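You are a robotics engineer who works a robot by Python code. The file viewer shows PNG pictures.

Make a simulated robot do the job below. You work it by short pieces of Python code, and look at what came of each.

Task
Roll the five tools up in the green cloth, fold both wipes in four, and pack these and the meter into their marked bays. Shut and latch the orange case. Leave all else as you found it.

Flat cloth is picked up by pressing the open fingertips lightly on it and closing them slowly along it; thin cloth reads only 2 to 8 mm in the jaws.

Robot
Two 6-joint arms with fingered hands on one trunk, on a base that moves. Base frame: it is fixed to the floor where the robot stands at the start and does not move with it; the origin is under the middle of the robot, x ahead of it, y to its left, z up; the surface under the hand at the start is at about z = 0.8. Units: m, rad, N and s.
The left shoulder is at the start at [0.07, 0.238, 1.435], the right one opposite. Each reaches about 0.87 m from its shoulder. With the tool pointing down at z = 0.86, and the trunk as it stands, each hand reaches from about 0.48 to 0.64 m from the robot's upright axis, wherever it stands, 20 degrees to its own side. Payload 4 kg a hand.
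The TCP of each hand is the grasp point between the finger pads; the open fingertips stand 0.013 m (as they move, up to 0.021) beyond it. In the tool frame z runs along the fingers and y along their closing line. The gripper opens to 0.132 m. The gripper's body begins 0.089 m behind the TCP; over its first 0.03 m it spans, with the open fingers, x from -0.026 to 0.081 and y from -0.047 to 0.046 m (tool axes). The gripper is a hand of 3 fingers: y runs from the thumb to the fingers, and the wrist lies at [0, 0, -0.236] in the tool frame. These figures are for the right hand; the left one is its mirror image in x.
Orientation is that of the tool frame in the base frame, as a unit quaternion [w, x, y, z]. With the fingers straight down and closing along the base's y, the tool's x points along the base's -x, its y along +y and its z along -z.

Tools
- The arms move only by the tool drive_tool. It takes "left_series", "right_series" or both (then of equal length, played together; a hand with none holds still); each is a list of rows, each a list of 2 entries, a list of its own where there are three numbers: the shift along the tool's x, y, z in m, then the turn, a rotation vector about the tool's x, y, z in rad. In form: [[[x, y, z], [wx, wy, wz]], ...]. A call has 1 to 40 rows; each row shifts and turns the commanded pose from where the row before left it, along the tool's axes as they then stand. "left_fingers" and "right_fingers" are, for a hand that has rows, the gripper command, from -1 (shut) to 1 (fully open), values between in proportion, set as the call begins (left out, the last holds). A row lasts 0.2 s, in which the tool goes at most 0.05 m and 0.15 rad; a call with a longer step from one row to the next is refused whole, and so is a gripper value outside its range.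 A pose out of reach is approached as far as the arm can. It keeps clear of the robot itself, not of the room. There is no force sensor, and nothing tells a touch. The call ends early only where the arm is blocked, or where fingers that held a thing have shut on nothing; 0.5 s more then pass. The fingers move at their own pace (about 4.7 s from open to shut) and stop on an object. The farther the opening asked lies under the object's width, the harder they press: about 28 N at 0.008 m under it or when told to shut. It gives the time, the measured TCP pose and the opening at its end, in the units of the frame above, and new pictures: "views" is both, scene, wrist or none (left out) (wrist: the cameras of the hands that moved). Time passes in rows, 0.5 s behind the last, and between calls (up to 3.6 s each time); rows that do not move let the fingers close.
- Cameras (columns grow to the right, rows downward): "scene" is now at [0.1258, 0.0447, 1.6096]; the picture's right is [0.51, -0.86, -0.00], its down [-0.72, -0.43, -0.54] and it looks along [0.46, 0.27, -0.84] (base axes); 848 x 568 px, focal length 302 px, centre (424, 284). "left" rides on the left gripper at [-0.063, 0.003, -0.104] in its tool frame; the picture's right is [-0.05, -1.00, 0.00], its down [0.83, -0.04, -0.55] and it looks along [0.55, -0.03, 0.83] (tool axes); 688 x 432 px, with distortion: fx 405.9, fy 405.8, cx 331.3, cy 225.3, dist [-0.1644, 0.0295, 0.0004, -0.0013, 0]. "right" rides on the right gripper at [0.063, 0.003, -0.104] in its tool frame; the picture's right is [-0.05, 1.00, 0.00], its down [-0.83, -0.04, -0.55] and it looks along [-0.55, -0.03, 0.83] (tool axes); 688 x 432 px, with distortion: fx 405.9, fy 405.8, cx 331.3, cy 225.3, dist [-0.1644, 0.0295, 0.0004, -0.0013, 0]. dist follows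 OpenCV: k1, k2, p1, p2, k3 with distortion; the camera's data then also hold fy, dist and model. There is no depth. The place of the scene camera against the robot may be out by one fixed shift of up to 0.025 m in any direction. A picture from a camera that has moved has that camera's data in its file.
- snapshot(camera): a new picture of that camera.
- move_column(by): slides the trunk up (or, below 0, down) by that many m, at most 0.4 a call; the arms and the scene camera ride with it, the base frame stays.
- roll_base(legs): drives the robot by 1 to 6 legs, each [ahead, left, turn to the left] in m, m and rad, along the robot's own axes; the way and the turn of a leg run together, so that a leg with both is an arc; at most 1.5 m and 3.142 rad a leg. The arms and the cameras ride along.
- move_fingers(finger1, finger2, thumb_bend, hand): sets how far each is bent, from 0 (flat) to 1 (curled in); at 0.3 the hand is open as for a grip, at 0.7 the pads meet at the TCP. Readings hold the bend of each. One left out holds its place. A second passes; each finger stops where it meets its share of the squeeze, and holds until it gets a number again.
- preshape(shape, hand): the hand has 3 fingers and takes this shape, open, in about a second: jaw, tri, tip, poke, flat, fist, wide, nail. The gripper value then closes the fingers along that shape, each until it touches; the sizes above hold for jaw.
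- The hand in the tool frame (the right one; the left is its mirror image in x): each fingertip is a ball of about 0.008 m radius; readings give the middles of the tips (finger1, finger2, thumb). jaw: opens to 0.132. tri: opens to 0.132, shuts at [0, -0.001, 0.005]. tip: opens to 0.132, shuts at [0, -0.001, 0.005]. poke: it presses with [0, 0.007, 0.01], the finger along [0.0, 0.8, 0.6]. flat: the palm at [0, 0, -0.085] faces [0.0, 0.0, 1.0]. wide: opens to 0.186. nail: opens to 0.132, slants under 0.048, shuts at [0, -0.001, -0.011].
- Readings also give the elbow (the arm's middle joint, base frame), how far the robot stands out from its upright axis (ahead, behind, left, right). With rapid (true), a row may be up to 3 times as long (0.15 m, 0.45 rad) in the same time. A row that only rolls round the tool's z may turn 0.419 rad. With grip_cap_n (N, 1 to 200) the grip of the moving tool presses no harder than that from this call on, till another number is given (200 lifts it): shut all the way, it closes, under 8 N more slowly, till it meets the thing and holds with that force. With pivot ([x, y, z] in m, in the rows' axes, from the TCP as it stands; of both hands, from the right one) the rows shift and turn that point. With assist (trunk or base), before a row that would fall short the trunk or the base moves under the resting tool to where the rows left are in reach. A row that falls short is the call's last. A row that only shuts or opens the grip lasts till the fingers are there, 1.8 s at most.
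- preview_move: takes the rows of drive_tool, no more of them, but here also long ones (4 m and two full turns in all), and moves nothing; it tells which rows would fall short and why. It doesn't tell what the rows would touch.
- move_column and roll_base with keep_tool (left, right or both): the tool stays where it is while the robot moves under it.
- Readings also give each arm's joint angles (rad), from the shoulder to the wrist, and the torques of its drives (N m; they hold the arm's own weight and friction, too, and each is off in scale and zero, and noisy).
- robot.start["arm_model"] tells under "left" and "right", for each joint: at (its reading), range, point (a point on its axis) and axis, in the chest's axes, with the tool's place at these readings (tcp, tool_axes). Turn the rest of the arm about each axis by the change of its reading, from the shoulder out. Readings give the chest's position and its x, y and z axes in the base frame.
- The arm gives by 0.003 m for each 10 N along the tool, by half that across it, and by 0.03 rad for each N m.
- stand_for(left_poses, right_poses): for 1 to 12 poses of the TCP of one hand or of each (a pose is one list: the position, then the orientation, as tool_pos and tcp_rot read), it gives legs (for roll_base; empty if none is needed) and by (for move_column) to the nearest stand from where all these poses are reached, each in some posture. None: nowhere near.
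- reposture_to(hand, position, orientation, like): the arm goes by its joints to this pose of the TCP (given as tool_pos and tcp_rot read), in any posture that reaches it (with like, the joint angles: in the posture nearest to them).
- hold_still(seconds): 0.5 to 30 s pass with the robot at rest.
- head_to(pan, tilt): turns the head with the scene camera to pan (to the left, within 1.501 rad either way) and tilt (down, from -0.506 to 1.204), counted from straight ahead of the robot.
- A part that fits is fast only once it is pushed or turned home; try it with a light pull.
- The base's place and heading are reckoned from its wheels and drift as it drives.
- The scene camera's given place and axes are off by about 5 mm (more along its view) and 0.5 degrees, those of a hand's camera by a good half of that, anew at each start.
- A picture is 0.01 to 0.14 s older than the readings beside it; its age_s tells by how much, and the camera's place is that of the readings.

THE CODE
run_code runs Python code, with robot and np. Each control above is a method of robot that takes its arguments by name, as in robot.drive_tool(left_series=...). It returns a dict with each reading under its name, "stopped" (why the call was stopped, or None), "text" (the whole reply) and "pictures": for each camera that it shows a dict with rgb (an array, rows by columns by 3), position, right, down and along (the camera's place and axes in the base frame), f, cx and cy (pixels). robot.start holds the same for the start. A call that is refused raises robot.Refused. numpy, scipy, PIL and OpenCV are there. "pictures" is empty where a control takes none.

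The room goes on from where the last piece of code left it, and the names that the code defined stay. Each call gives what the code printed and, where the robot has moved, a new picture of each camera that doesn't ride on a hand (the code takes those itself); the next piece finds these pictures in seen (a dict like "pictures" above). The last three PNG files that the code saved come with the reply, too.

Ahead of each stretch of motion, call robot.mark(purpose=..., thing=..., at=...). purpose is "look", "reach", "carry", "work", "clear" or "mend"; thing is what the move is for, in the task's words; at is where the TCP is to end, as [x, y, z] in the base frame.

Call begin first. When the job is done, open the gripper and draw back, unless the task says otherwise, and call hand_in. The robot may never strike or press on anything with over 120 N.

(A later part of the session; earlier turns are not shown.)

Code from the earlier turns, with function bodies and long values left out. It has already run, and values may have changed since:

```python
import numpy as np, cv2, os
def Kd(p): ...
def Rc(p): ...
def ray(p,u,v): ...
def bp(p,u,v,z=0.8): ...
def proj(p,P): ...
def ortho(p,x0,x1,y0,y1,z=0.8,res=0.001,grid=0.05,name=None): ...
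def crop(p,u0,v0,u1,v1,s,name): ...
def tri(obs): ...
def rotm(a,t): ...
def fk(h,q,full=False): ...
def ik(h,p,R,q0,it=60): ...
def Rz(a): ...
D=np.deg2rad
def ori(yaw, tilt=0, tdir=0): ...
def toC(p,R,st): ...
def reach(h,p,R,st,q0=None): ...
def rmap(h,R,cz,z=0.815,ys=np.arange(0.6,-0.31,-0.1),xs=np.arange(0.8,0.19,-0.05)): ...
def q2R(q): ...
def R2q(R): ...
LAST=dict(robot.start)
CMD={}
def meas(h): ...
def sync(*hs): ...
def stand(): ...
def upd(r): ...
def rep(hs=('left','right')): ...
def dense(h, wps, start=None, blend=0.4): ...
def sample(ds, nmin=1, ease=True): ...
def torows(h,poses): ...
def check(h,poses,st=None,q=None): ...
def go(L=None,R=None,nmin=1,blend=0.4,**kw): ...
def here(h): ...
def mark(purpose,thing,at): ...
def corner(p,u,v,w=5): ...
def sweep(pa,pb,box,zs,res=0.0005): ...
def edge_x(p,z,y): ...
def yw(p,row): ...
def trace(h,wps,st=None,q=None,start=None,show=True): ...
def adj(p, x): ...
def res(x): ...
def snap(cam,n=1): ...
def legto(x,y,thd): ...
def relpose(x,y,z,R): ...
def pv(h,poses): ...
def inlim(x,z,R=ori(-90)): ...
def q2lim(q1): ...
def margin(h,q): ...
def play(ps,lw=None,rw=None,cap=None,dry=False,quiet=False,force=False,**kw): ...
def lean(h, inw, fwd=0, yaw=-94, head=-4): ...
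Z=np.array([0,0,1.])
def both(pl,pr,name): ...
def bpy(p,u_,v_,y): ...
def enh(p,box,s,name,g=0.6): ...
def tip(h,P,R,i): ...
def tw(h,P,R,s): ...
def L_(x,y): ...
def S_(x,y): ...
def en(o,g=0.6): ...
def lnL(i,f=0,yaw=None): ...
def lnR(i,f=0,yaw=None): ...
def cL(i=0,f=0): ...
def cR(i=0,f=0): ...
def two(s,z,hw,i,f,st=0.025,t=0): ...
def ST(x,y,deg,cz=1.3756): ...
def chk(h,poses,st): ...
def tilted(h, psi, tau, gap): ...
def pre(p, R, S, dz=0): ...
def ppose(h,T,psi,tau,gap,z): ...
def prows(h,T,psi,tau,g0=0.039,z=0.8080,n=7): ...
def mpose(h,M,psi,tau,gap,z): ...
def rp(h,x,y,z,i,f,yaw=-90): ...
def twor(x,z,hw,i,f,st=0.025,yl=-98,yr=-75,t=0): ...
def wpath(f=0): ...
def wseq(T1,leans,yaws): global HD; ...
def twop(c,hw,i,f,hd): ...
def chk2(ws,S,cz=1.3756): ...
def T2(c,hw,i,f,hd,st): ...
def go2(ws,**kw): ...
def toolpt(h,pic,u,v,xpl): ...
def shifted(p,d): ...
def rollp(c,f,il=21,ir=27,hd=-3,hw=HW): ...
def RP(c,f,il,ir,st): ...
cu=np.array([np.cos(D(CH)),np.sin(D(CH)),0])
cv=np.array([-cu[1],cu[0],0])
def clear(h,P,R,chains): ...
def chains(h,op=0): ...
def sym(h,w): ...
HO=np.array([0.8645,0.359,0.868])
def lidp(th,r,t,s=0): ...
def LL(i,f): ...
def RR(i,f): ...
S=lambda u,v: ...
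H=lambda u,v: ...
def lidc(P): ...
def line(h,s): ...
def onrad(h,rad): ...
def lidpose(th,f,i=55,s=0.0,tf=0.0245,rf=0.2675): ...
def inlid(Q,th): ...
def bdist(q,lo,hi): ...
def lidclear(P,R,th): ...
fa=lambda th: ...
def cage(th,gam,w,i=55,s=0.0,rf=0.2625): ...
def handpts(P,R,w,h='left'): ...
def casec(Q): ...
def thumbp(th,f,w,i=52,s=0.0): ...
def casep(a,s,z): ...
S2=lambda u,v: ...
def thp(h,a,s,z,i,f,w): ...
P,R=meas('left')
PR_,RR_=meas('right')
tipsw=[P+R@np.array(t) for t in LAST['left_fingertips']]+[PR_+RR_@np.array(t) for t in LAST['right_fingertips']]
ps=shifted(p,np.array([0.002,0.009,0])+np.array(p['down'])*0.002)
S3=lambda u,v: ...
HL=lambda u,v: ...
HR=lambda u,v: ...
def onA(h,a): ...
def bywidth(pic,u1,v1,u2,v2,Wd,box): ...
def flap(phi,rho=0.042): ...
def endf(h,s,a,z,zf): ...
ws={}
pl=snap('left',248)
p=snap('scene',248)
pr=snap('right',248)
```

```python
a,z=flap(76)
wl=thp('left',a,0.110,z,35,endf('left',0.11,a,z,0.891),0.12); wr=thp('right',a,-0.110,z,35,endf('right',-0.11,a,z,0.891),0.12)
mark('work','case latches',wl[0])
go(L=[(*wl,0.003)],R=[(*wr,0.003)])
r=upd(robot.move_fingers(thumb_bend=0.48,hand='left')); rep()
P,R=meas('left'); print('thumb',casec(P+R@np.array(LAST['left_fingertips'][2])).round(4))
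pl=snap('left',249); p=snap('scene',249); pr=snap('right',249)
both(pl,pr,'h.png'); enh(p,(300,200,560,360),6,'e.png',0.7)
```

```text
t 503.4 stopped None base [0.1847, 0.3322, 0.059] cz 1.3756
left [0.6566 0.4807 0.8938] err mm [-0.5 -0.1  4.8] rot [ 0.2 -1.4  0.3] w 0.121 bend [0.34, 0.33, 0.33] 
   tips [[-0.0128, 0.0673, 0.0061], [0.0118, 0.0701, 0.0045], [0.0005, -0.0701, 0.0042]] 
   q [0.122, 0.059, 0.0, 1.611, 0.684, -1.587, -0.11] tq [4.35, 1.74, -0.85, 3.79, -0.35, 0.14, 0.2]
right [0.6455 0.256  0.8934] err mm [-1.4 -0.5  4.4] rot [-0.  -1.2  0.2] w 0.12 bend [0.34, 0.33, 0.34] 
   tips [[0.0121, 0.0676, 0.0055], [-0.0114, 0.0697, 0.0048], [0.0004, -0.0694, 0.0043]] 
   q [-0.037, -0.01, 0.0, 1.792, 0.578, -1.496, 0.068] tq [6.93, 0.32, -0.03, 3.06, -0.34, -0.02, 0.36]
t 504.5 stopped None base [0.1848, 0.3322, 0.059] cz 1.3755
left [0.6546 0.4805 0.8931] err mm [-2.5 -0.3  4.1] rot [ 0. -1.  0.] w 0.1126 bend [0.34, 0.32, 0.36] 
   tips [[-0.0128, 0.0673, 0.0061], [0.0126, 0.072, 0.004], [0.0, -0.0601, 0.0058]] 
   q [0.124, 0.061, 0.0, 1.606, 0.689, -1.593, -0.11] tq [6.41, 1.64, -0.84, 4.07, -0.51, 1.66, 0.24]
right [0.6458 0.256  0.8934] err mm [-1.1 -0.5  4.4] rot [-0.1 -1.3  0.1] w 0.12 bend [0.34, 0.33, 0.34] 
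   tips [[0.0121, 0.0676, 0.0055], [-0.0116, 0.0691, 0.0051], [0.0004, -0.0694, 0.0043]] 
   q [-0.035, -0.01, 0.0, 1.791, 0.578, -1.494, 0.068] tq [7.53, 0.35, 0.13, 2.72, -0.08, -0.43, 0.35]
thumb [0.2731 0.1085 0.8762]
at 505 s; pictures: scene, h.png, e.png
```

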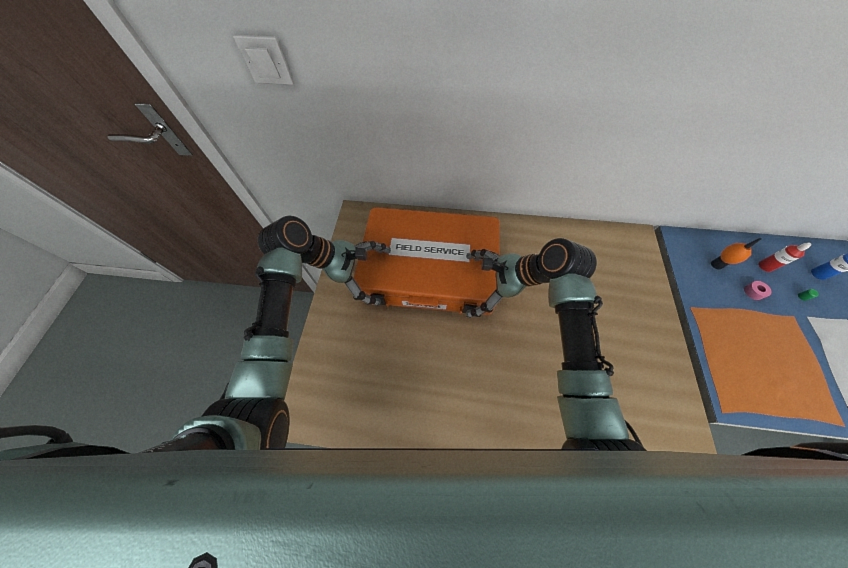

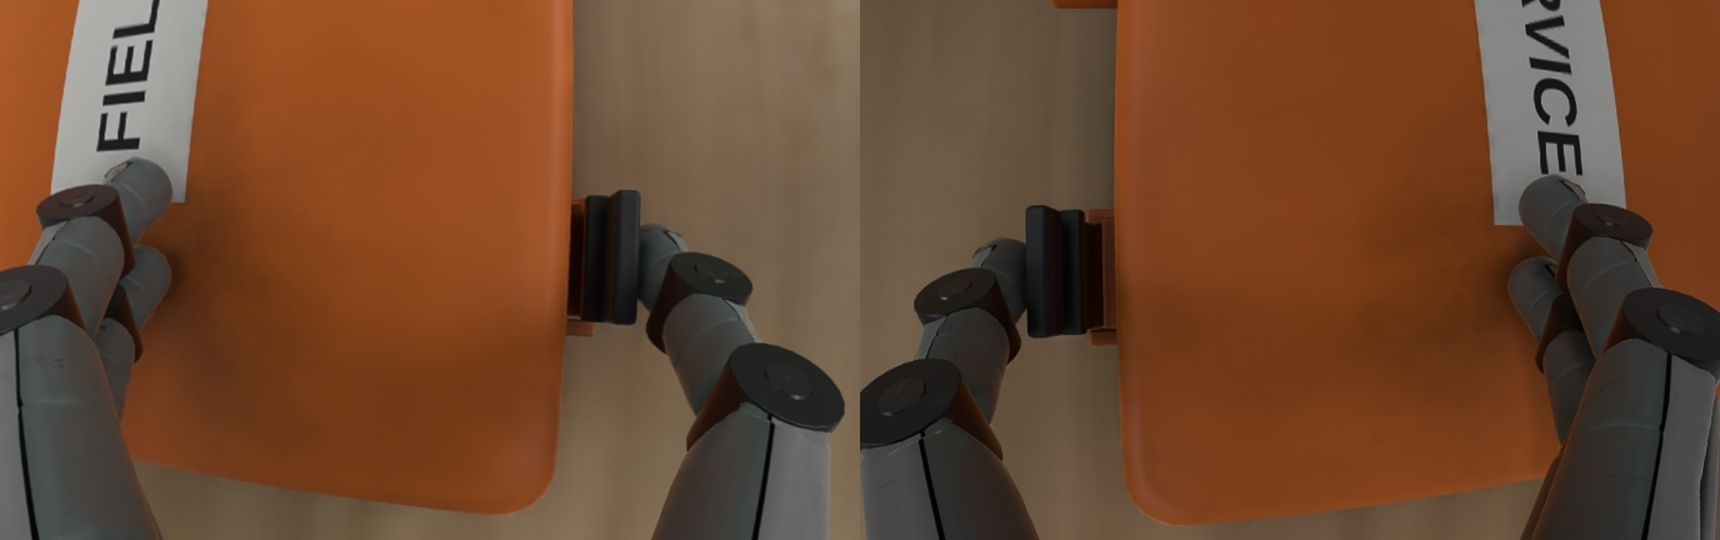

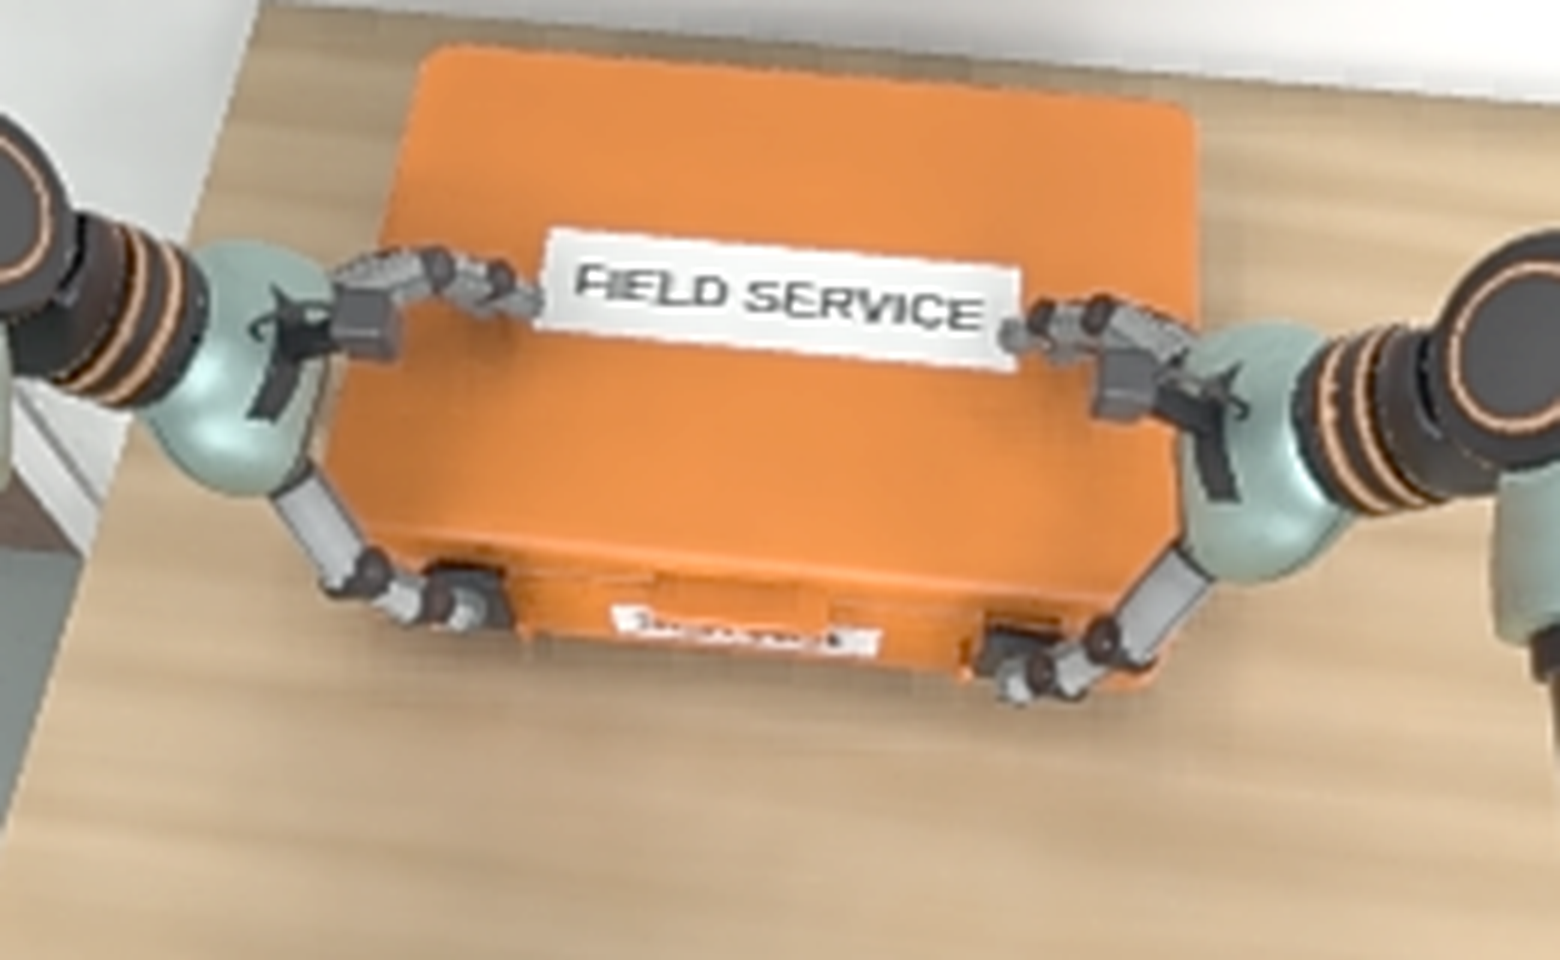

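```python
pl=snap('left',250); pr=snap('right',250)
enh(pl,(420,130,570,290),7,'h.png',0.55); enh(pr,(90,140,240,300),7,'e.png',0.55)
```

```text
at 505 s; pictures: h.png, e.png
```

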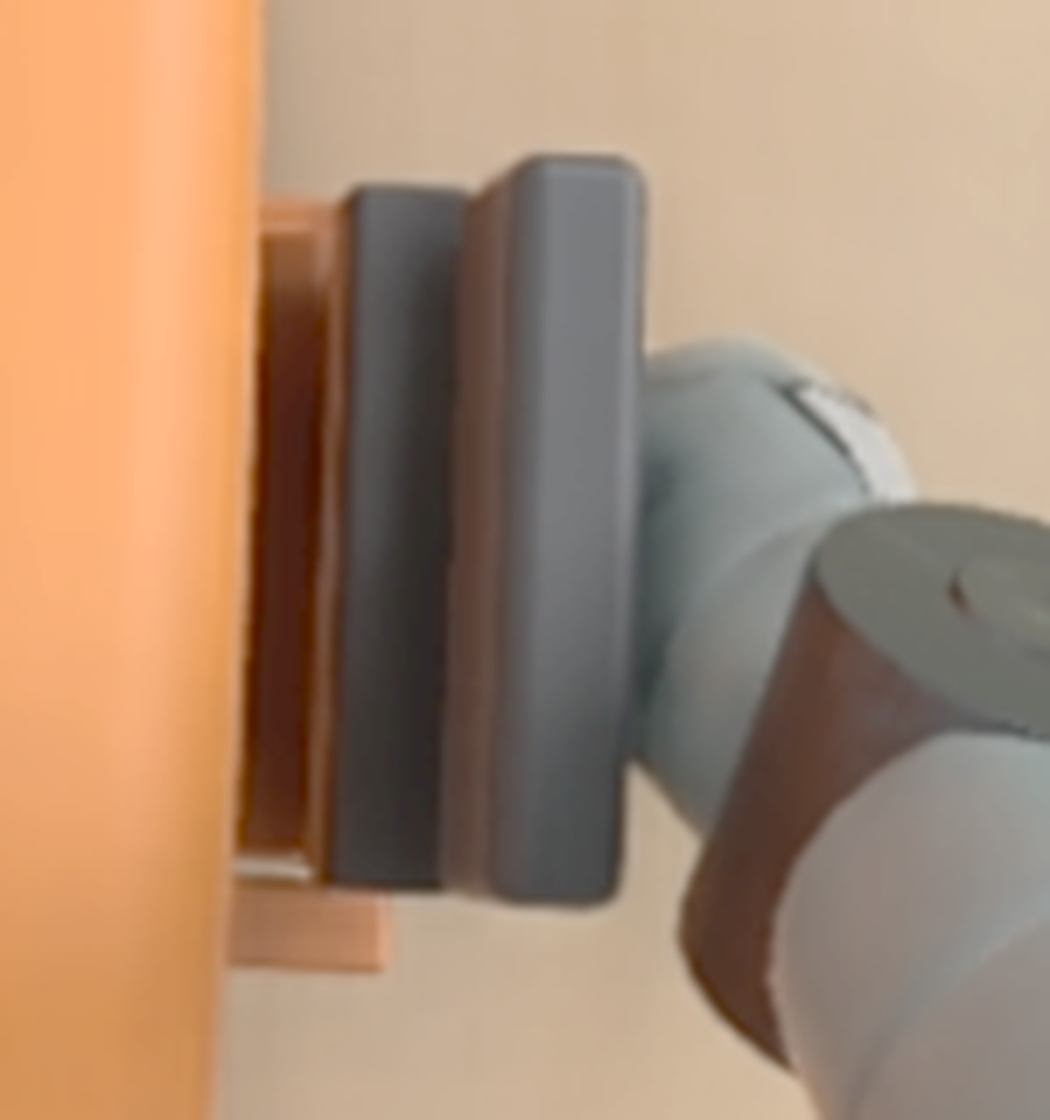

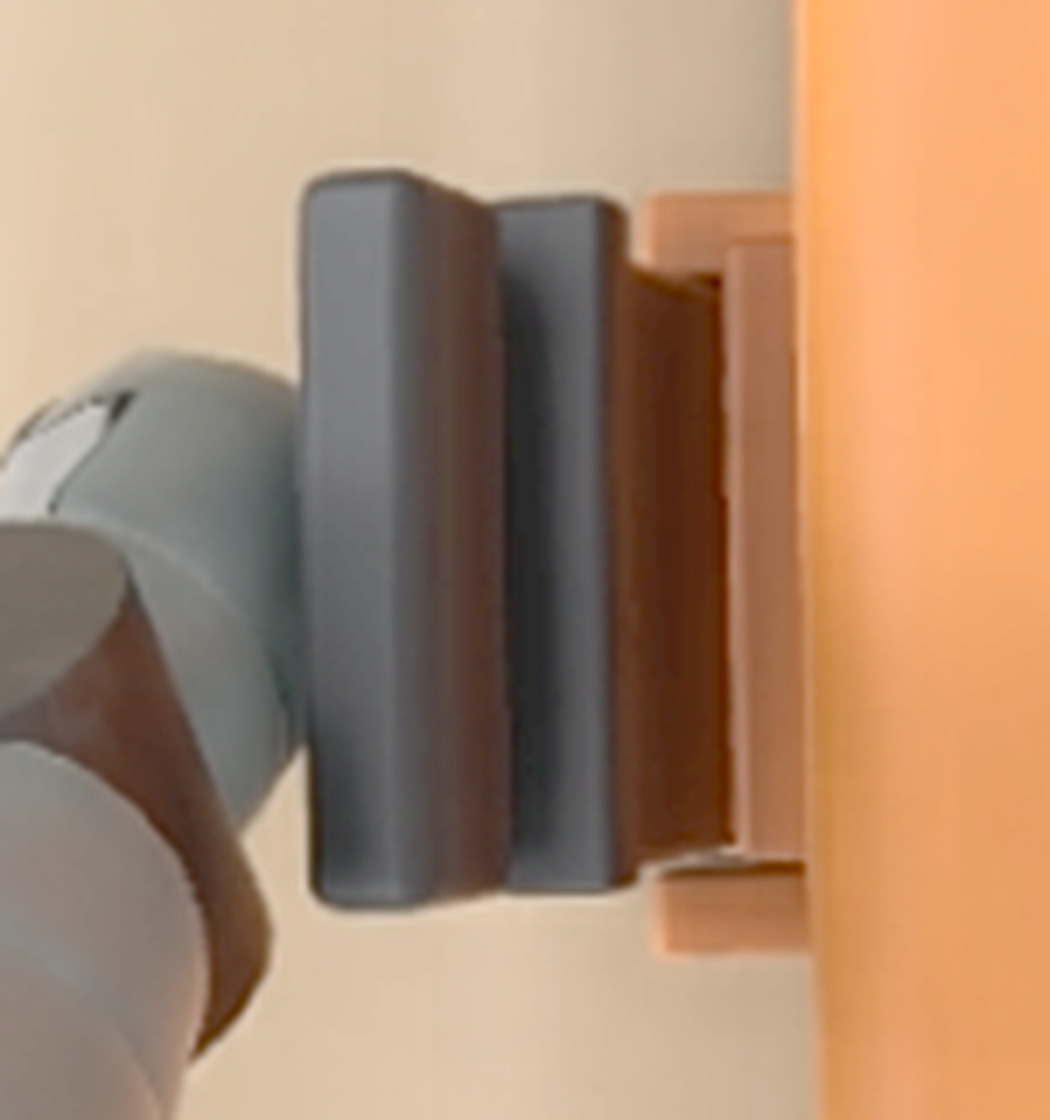

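```python
PL_,RL_=CMD['left']; PR_,RR_=CMD['right']
play({'left':[(PL_+cu*0.002*min(1,k/4),RL_) for k in range(1,9)],'right':[(PR_+cu*0.002*min(1,k/4),RR_) for k in range(1,9)]},lw=0.084,rw=0.084,cap=200)
for h in('left','right'):
    P,R=meas(h); print(h,'thumb',casec(P+R@np.array(LAST[h+'_fingertips'][2])).round(4))
pl=snap('left',251); p=snap('scene',251); pr=snap('right',251)
both(pl,pr,'h.png'); enh(p,(300,200,560,360),6,'e.png',0.7)
```

```text
t 507.4 stopped None base [0.1849, 0.3323, 0.059] cz 1.3756
left [0.657  0.4805 0.8981] err mm [-2.1 -0.2  9.1] rot [-0.1 -2.2  0.3] w 0.0803 bend [0.49, 0.43, 0.44] 
   tips [[-0.0121, 0.0421, 0.0054], [0.0116, 0.0524, 0.0035], [-0.0007, -0.0572, 0.0035]] 
   q [0.126, 0.061, 0.0, 1.614, 0.689, -1.583, -0.11] tq [3.74, 2.76, -0.88, 0.82, -1.13, 0.12, 0.38]
right [0.6459 0.256  0.8982] err mm [-3.  -0.4  9.2] rot [ 0.  -2.1  0.1] w 0.0794 bend [0.49, 0.45, 0.43] 
   tips [[0.0119, 0.0418, 0.005], [-0.0126, 0.0497, 0.004], [-0.0003, -0.0578, 0.0034]] 
   q [-0.037, -0.009, 0.0, 1.799, 0.579, -1.491, 0.065] tq [5.59, 1.53, 0.22, 0.54, -0.99, -0.13, 0.76]
left thumb [0.268  0.1091 0.8828]
right thumb [ 0.2694 -0.1112  0.8824]
at 507 s; pictures: scene, h.png, e.png
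```

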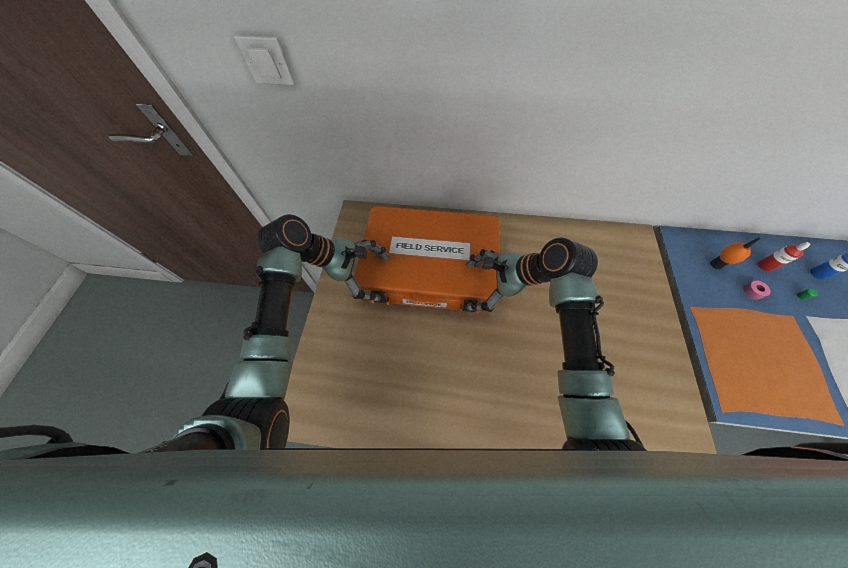

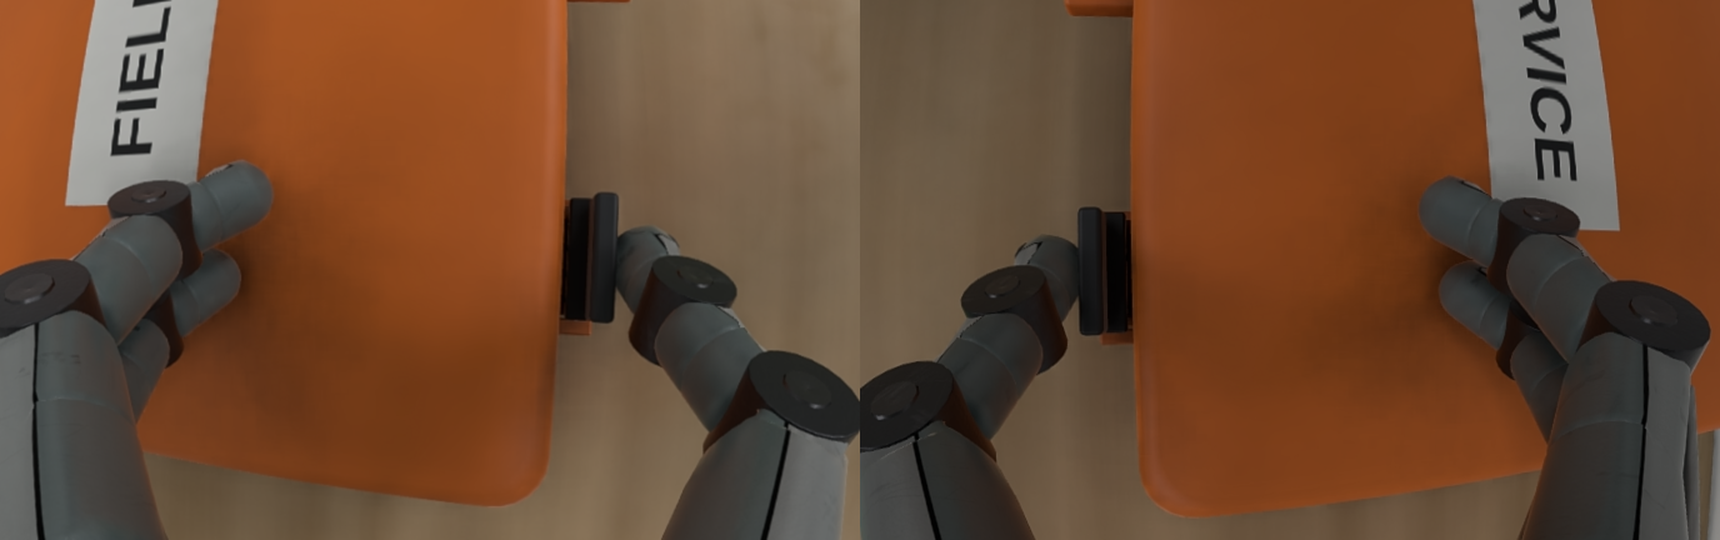

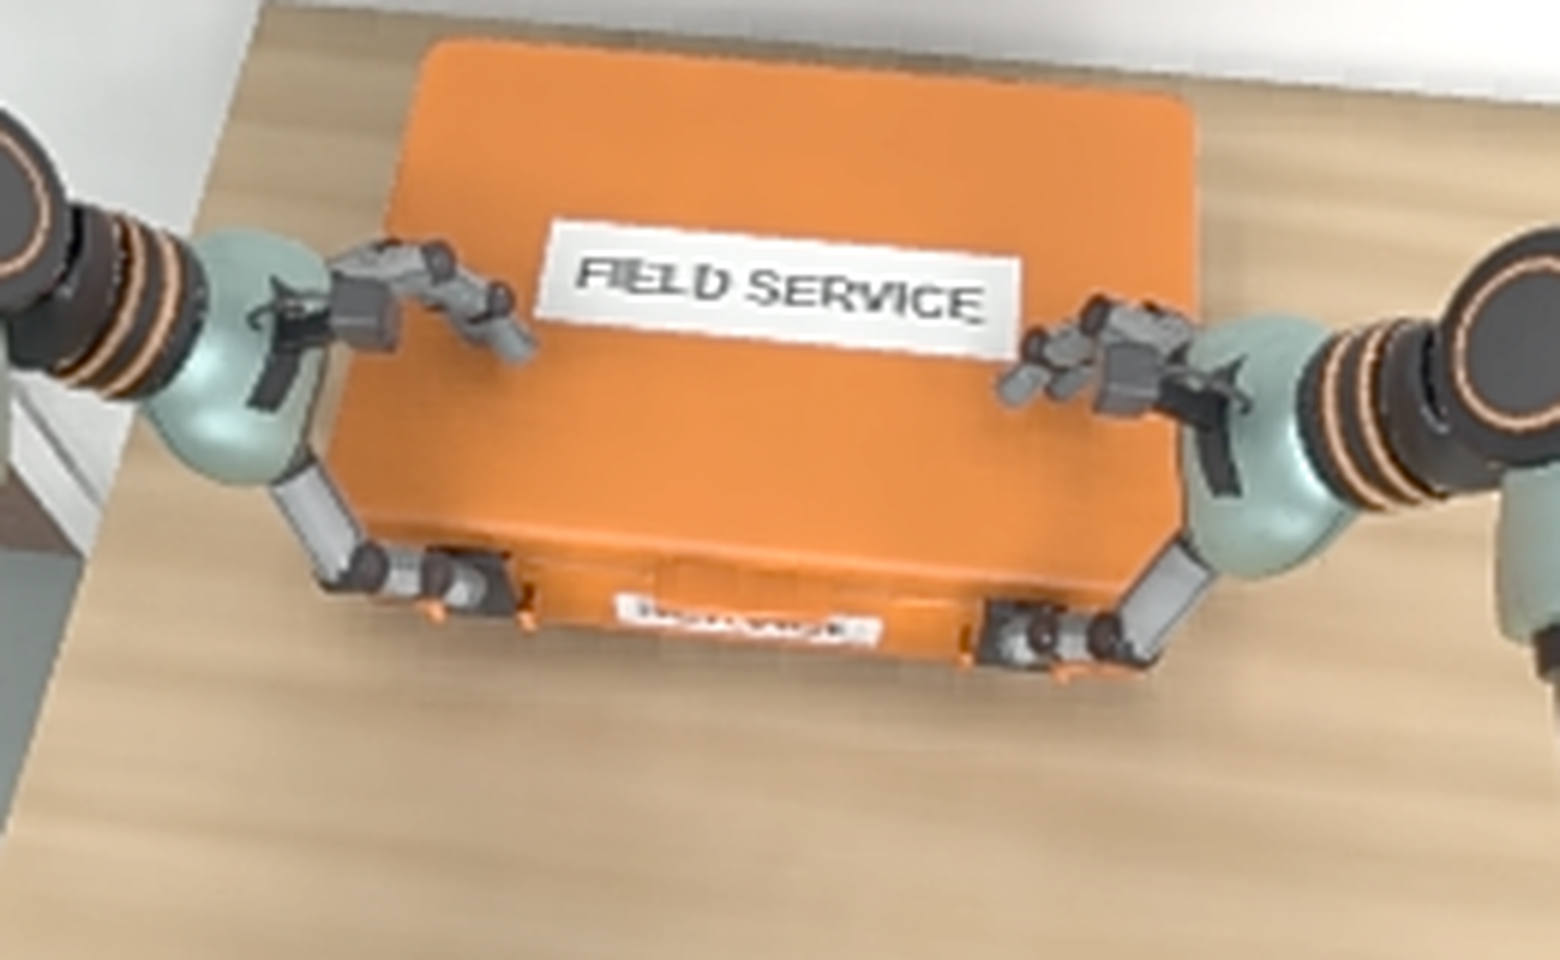

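```python
pl=snap('left',252); pr=snap('right',252)
enh(pl,(410,130,560,290),7,'h.png',0.45); enh(pr,(110,140,260,300),7,'e.png',0.45)
rep()
```

```text
t 507.4 stopped None base [0.1849, 0.3323, 0.059] cz 1.3756
left [0.657  0.4805 0.8981] err mm [-2.1 -0.2  9.1] rot [-0.1 -2.2  0.3] w 0.0803 bend [0.49, 0.43, 0.44] 
   tips [[-0.0121, 0.0421, 0.0054], [0.0116, 0.0524, 0.0035], [-0.0007, -0.0572, 0.0035]] 
   q [0.126, 0.061, 0.0, 1.614, 0.689, -1.583, -0.11] tq [3.74, 2.76, -0.88, 0.82, -1.13, 0.12, 0.38]
right [0.6459 0.256  0.8982] err mm [-3.  -0.4  9.2] rot [ 0.  -2.1  0.1] w 0.0794 bend [0.49, 0.45, 0.43] 
   tips [[0.0119, 0.0418, 0.005], [-0.0126, 0.0497, 0.004], [-0.0003, -0.0578, 0.0034]] 
   q [-0.037, -0.009, 0.0, 1.799, 0.579, -1.491, 0.065] tq [5.59, 1.53, 0.22, 0.54, -0.99, -0.13, 0.76]
at 507 s; pictures: h.png, e.png
```

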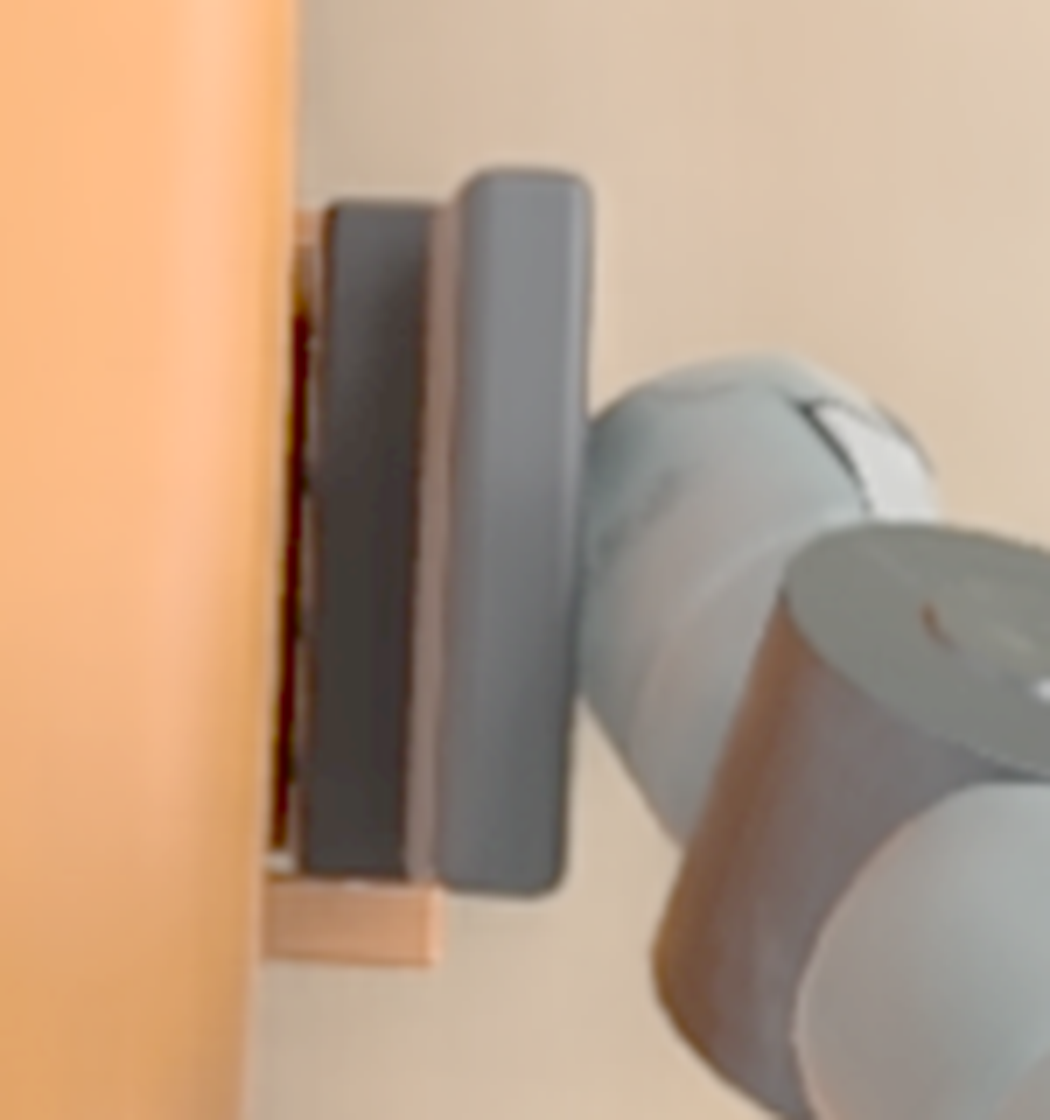

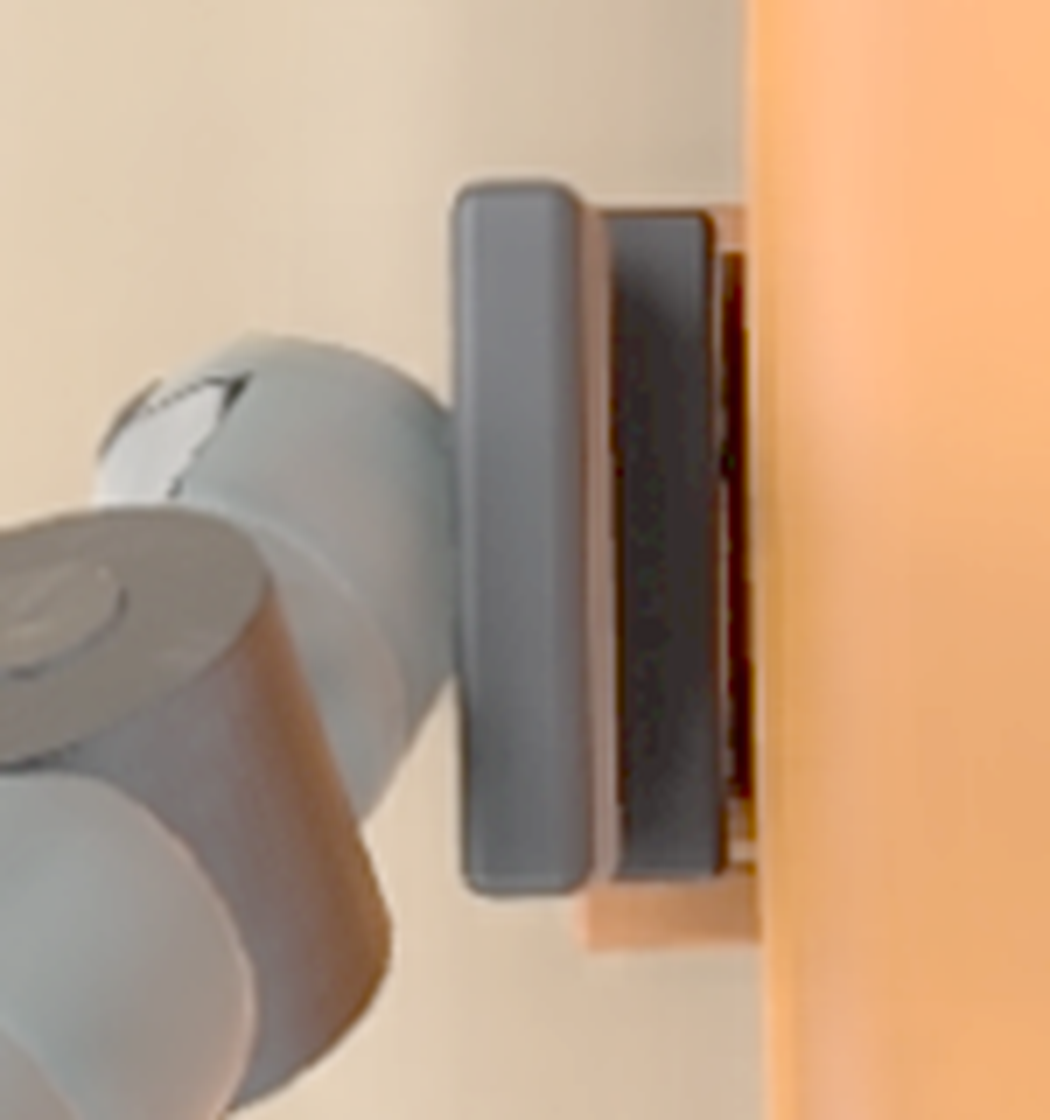

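```python
eL=thp('left',0.288,0.110,0.886,35,16,0.10); eR=thp('right',0.288,-0.110,0.886,35,16,0.10)
mark('clear','case latches',eL[0])
cl,cr=CMD['left'],CMD['right']
go(L=[(cl[0]+Z*0.008-cu*0.004,cl[1],0.004),(*eL,0.008)],R=[(cr[0]+Z*0.008-cu*0.004,cr[1],0.004),(*eR,0.008)],lw=0.10,rw=0.10)
pl=snap('left',253); pr=snap('right',253); p=snap('scene',253)
both(pl,pr,'h.png')
enh(pl,(350,130,540,290),6,'e.png',0.45); enh(pr,(130,140,320,300),6,'o.png',0.45)
```

```text
t 509.1 stopped None base [0.1848, 0.3322, 0.059] cz 1.3754
left [0.6386 0.481  0.9063] err mm [ 1.  -0.7  0.9] rot [ 0.1  0.1 -0.1] w 0.1011 bend [0.4, 0.39, 0.39] 
   tips [[-0.0124, 0.0577, 0.0052], [0.0119, 0.0585, 0.0045], [-0.0002, -0.0592, 0.0047]] 
   q [0.026, 0.08, 0.0, 1.756, 0.714, -1.566, -0.113] tq [5.9, 1.48, -0.89, 6.13, 0.6, 0.26, -0.02]
right [0.628  0.2565 0.9063] err mm [ 0.5 -0.9  0.9] rot [ 0.  -0.   0.1] w 0.1005 bend [0.4, 0.39, 0.39] 
   tips [[0.0116, 0.0579, 0.0057], [-0.0121, 0.0581, 0.0051], [-0.0003, -0.0589, 0.0042]] 
   q [-0.138, -0.023, 0.0, 1.927, 0.564, -1.466, 0.042] tq [7.96, 0.19, 0.11, 5.75, 0.49, 0.21, 0.01]
at 509 s; pictures: scene, h.png, e.png, o.png
```

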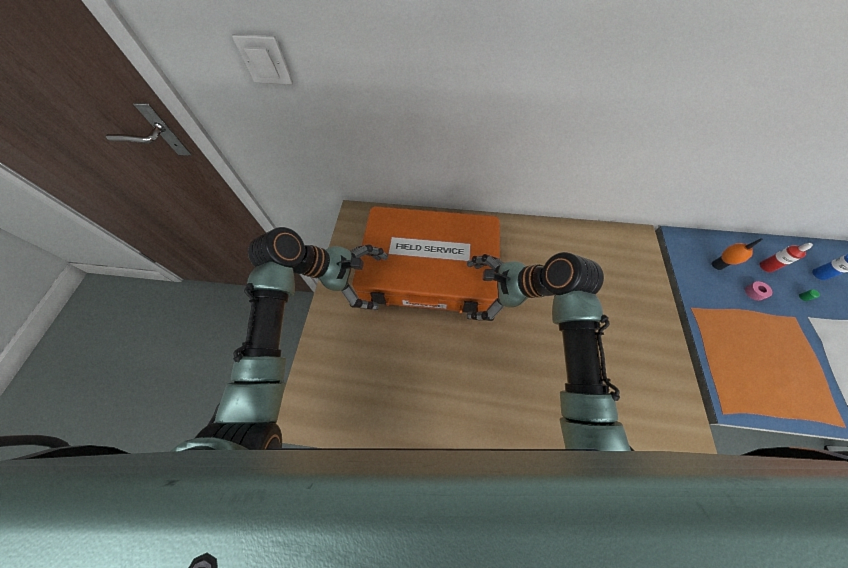

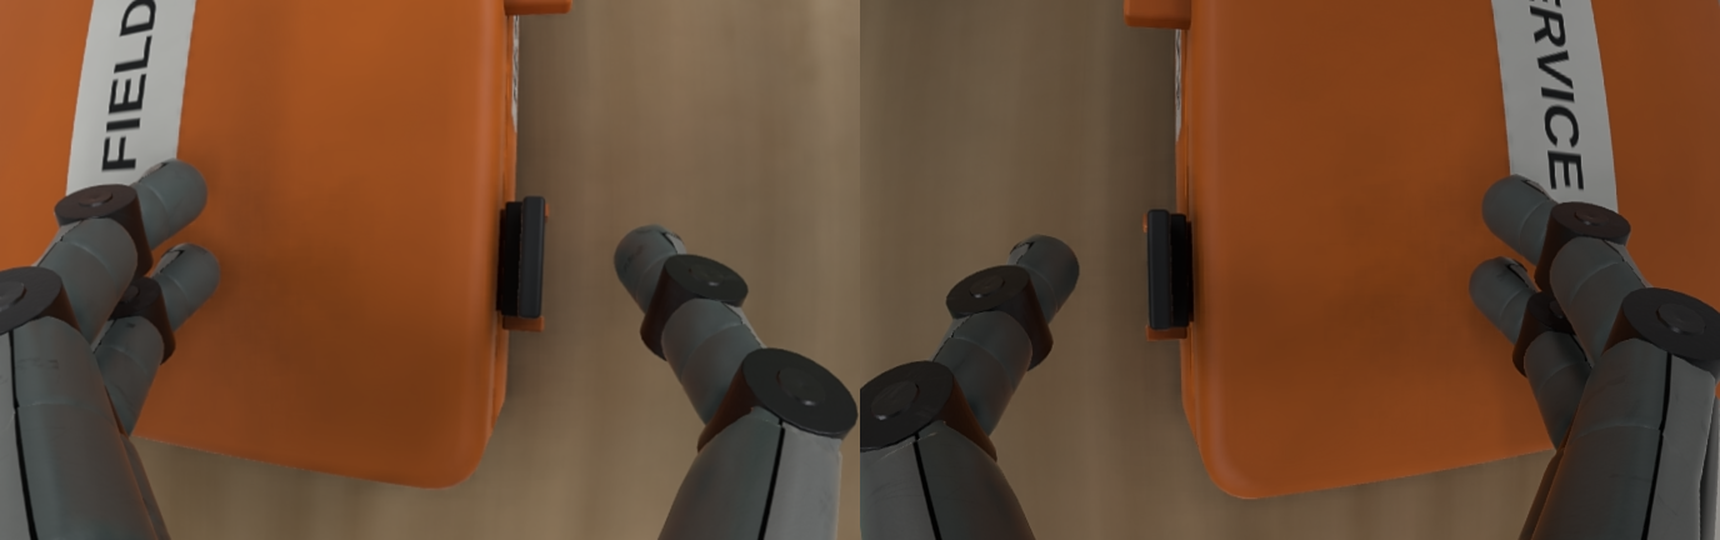

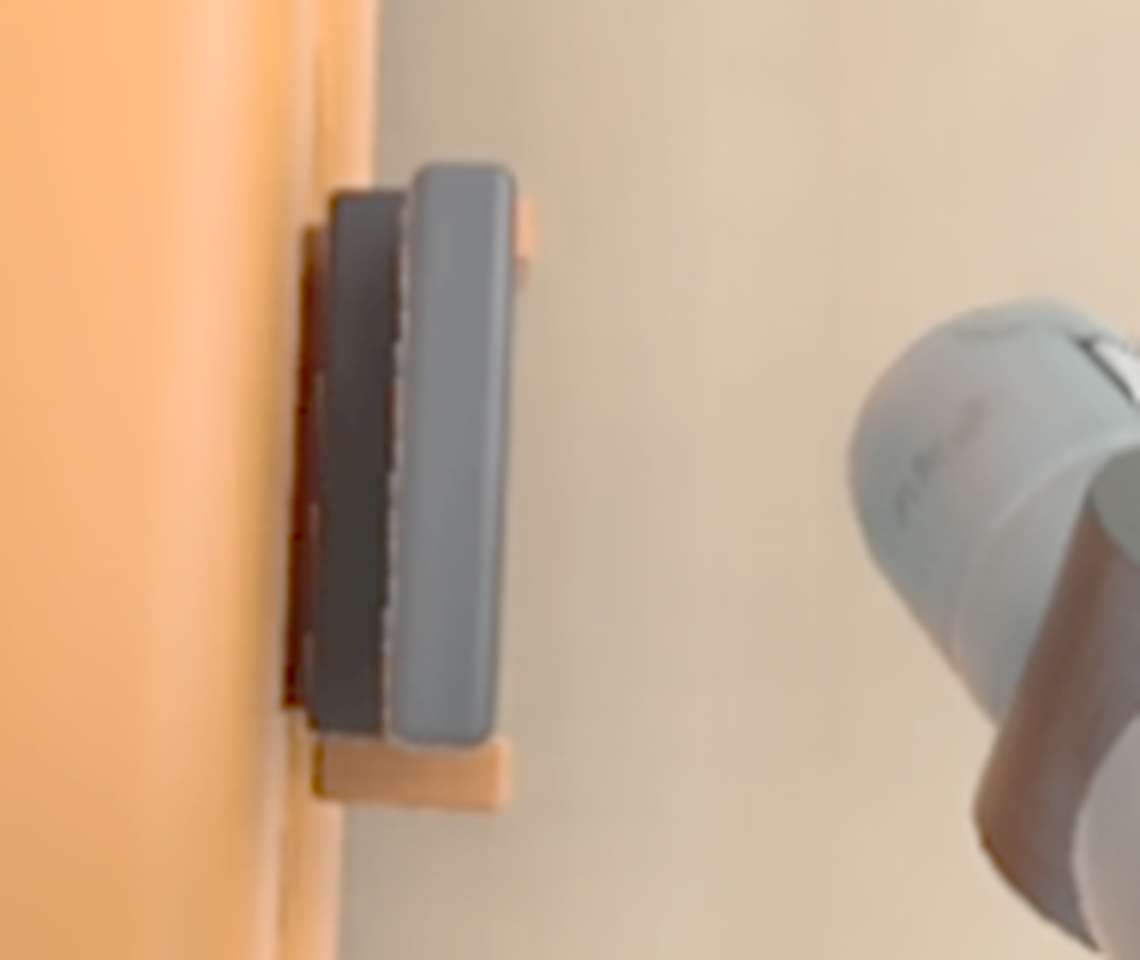

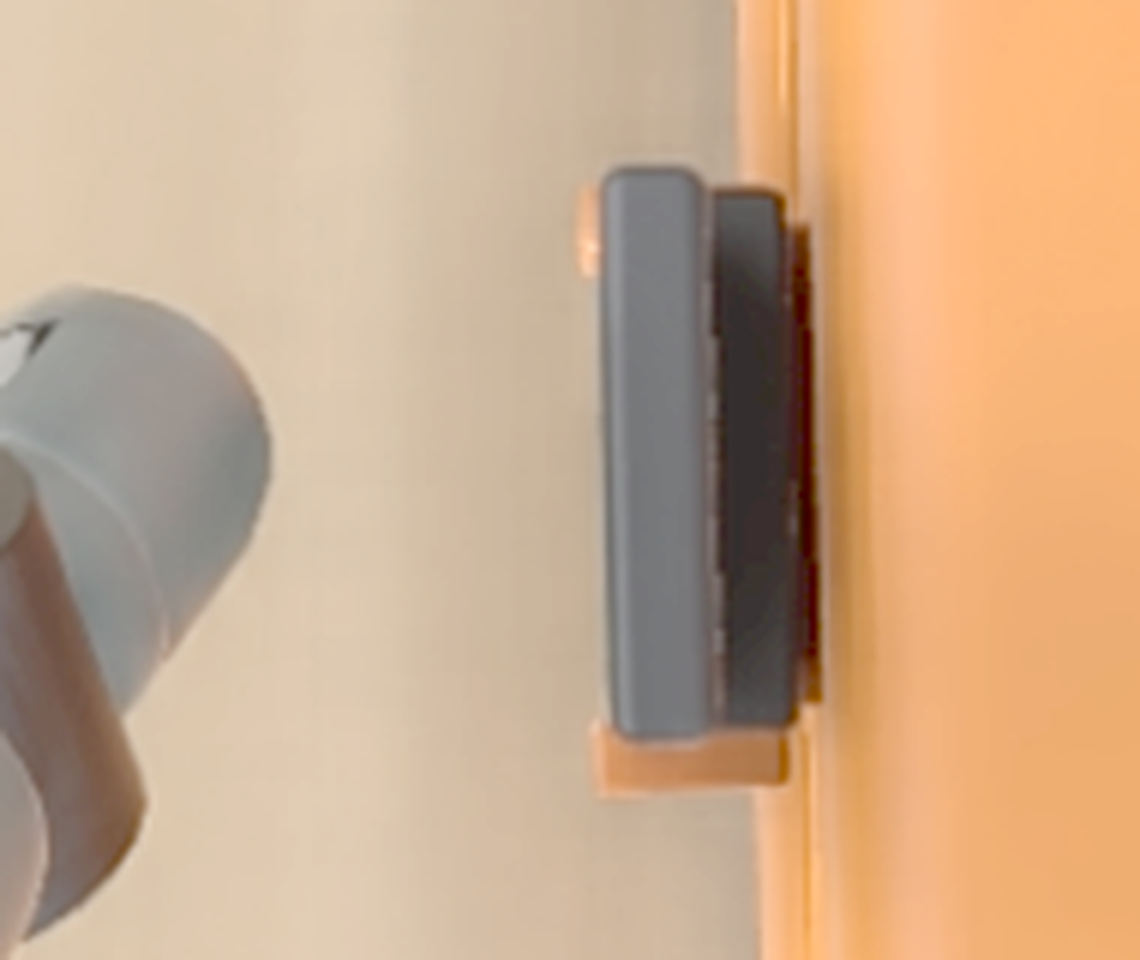

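```python
ps=robot.snapshot(camera='scene')['pictures']['scene']
pl=robot.snapshot(camera='left')['pictures']['left']
pr=robot.snapshot(camera='right')['pictures']['right']
from PIL import Image
Image.fromarray(ps['rgb']).resize((1696,1136),Image.LANCZOS).save('s_fin0.png')
Image.fromarray(np.hstack([pl['rgb'],pr['rgb']])).save('h_fin0.png')
print(CMD)
```

```text
{'left': (array([0.63764431, 0.48171148, 0.90541228]), array([[ 0.19509552,  0.96027214,  0.19953733],
       [ 0.81113694, -0.0436057 , -0.58322844],
       [-0.55135706,  0.27563736, -0.78741948]])), 'right': (array([0.6274563 , 0.25735407, 0.90541228]), array([[-0.12077716,  0.96027214,  0.25157561],
       [ 0.82548063, -0.0436057 ,  0.56274352],
       [ 0.55135706,  0.27563736, -0.78741948]]))}
at 509 s; pictures: s_fin0.png, h_fin0.png
```

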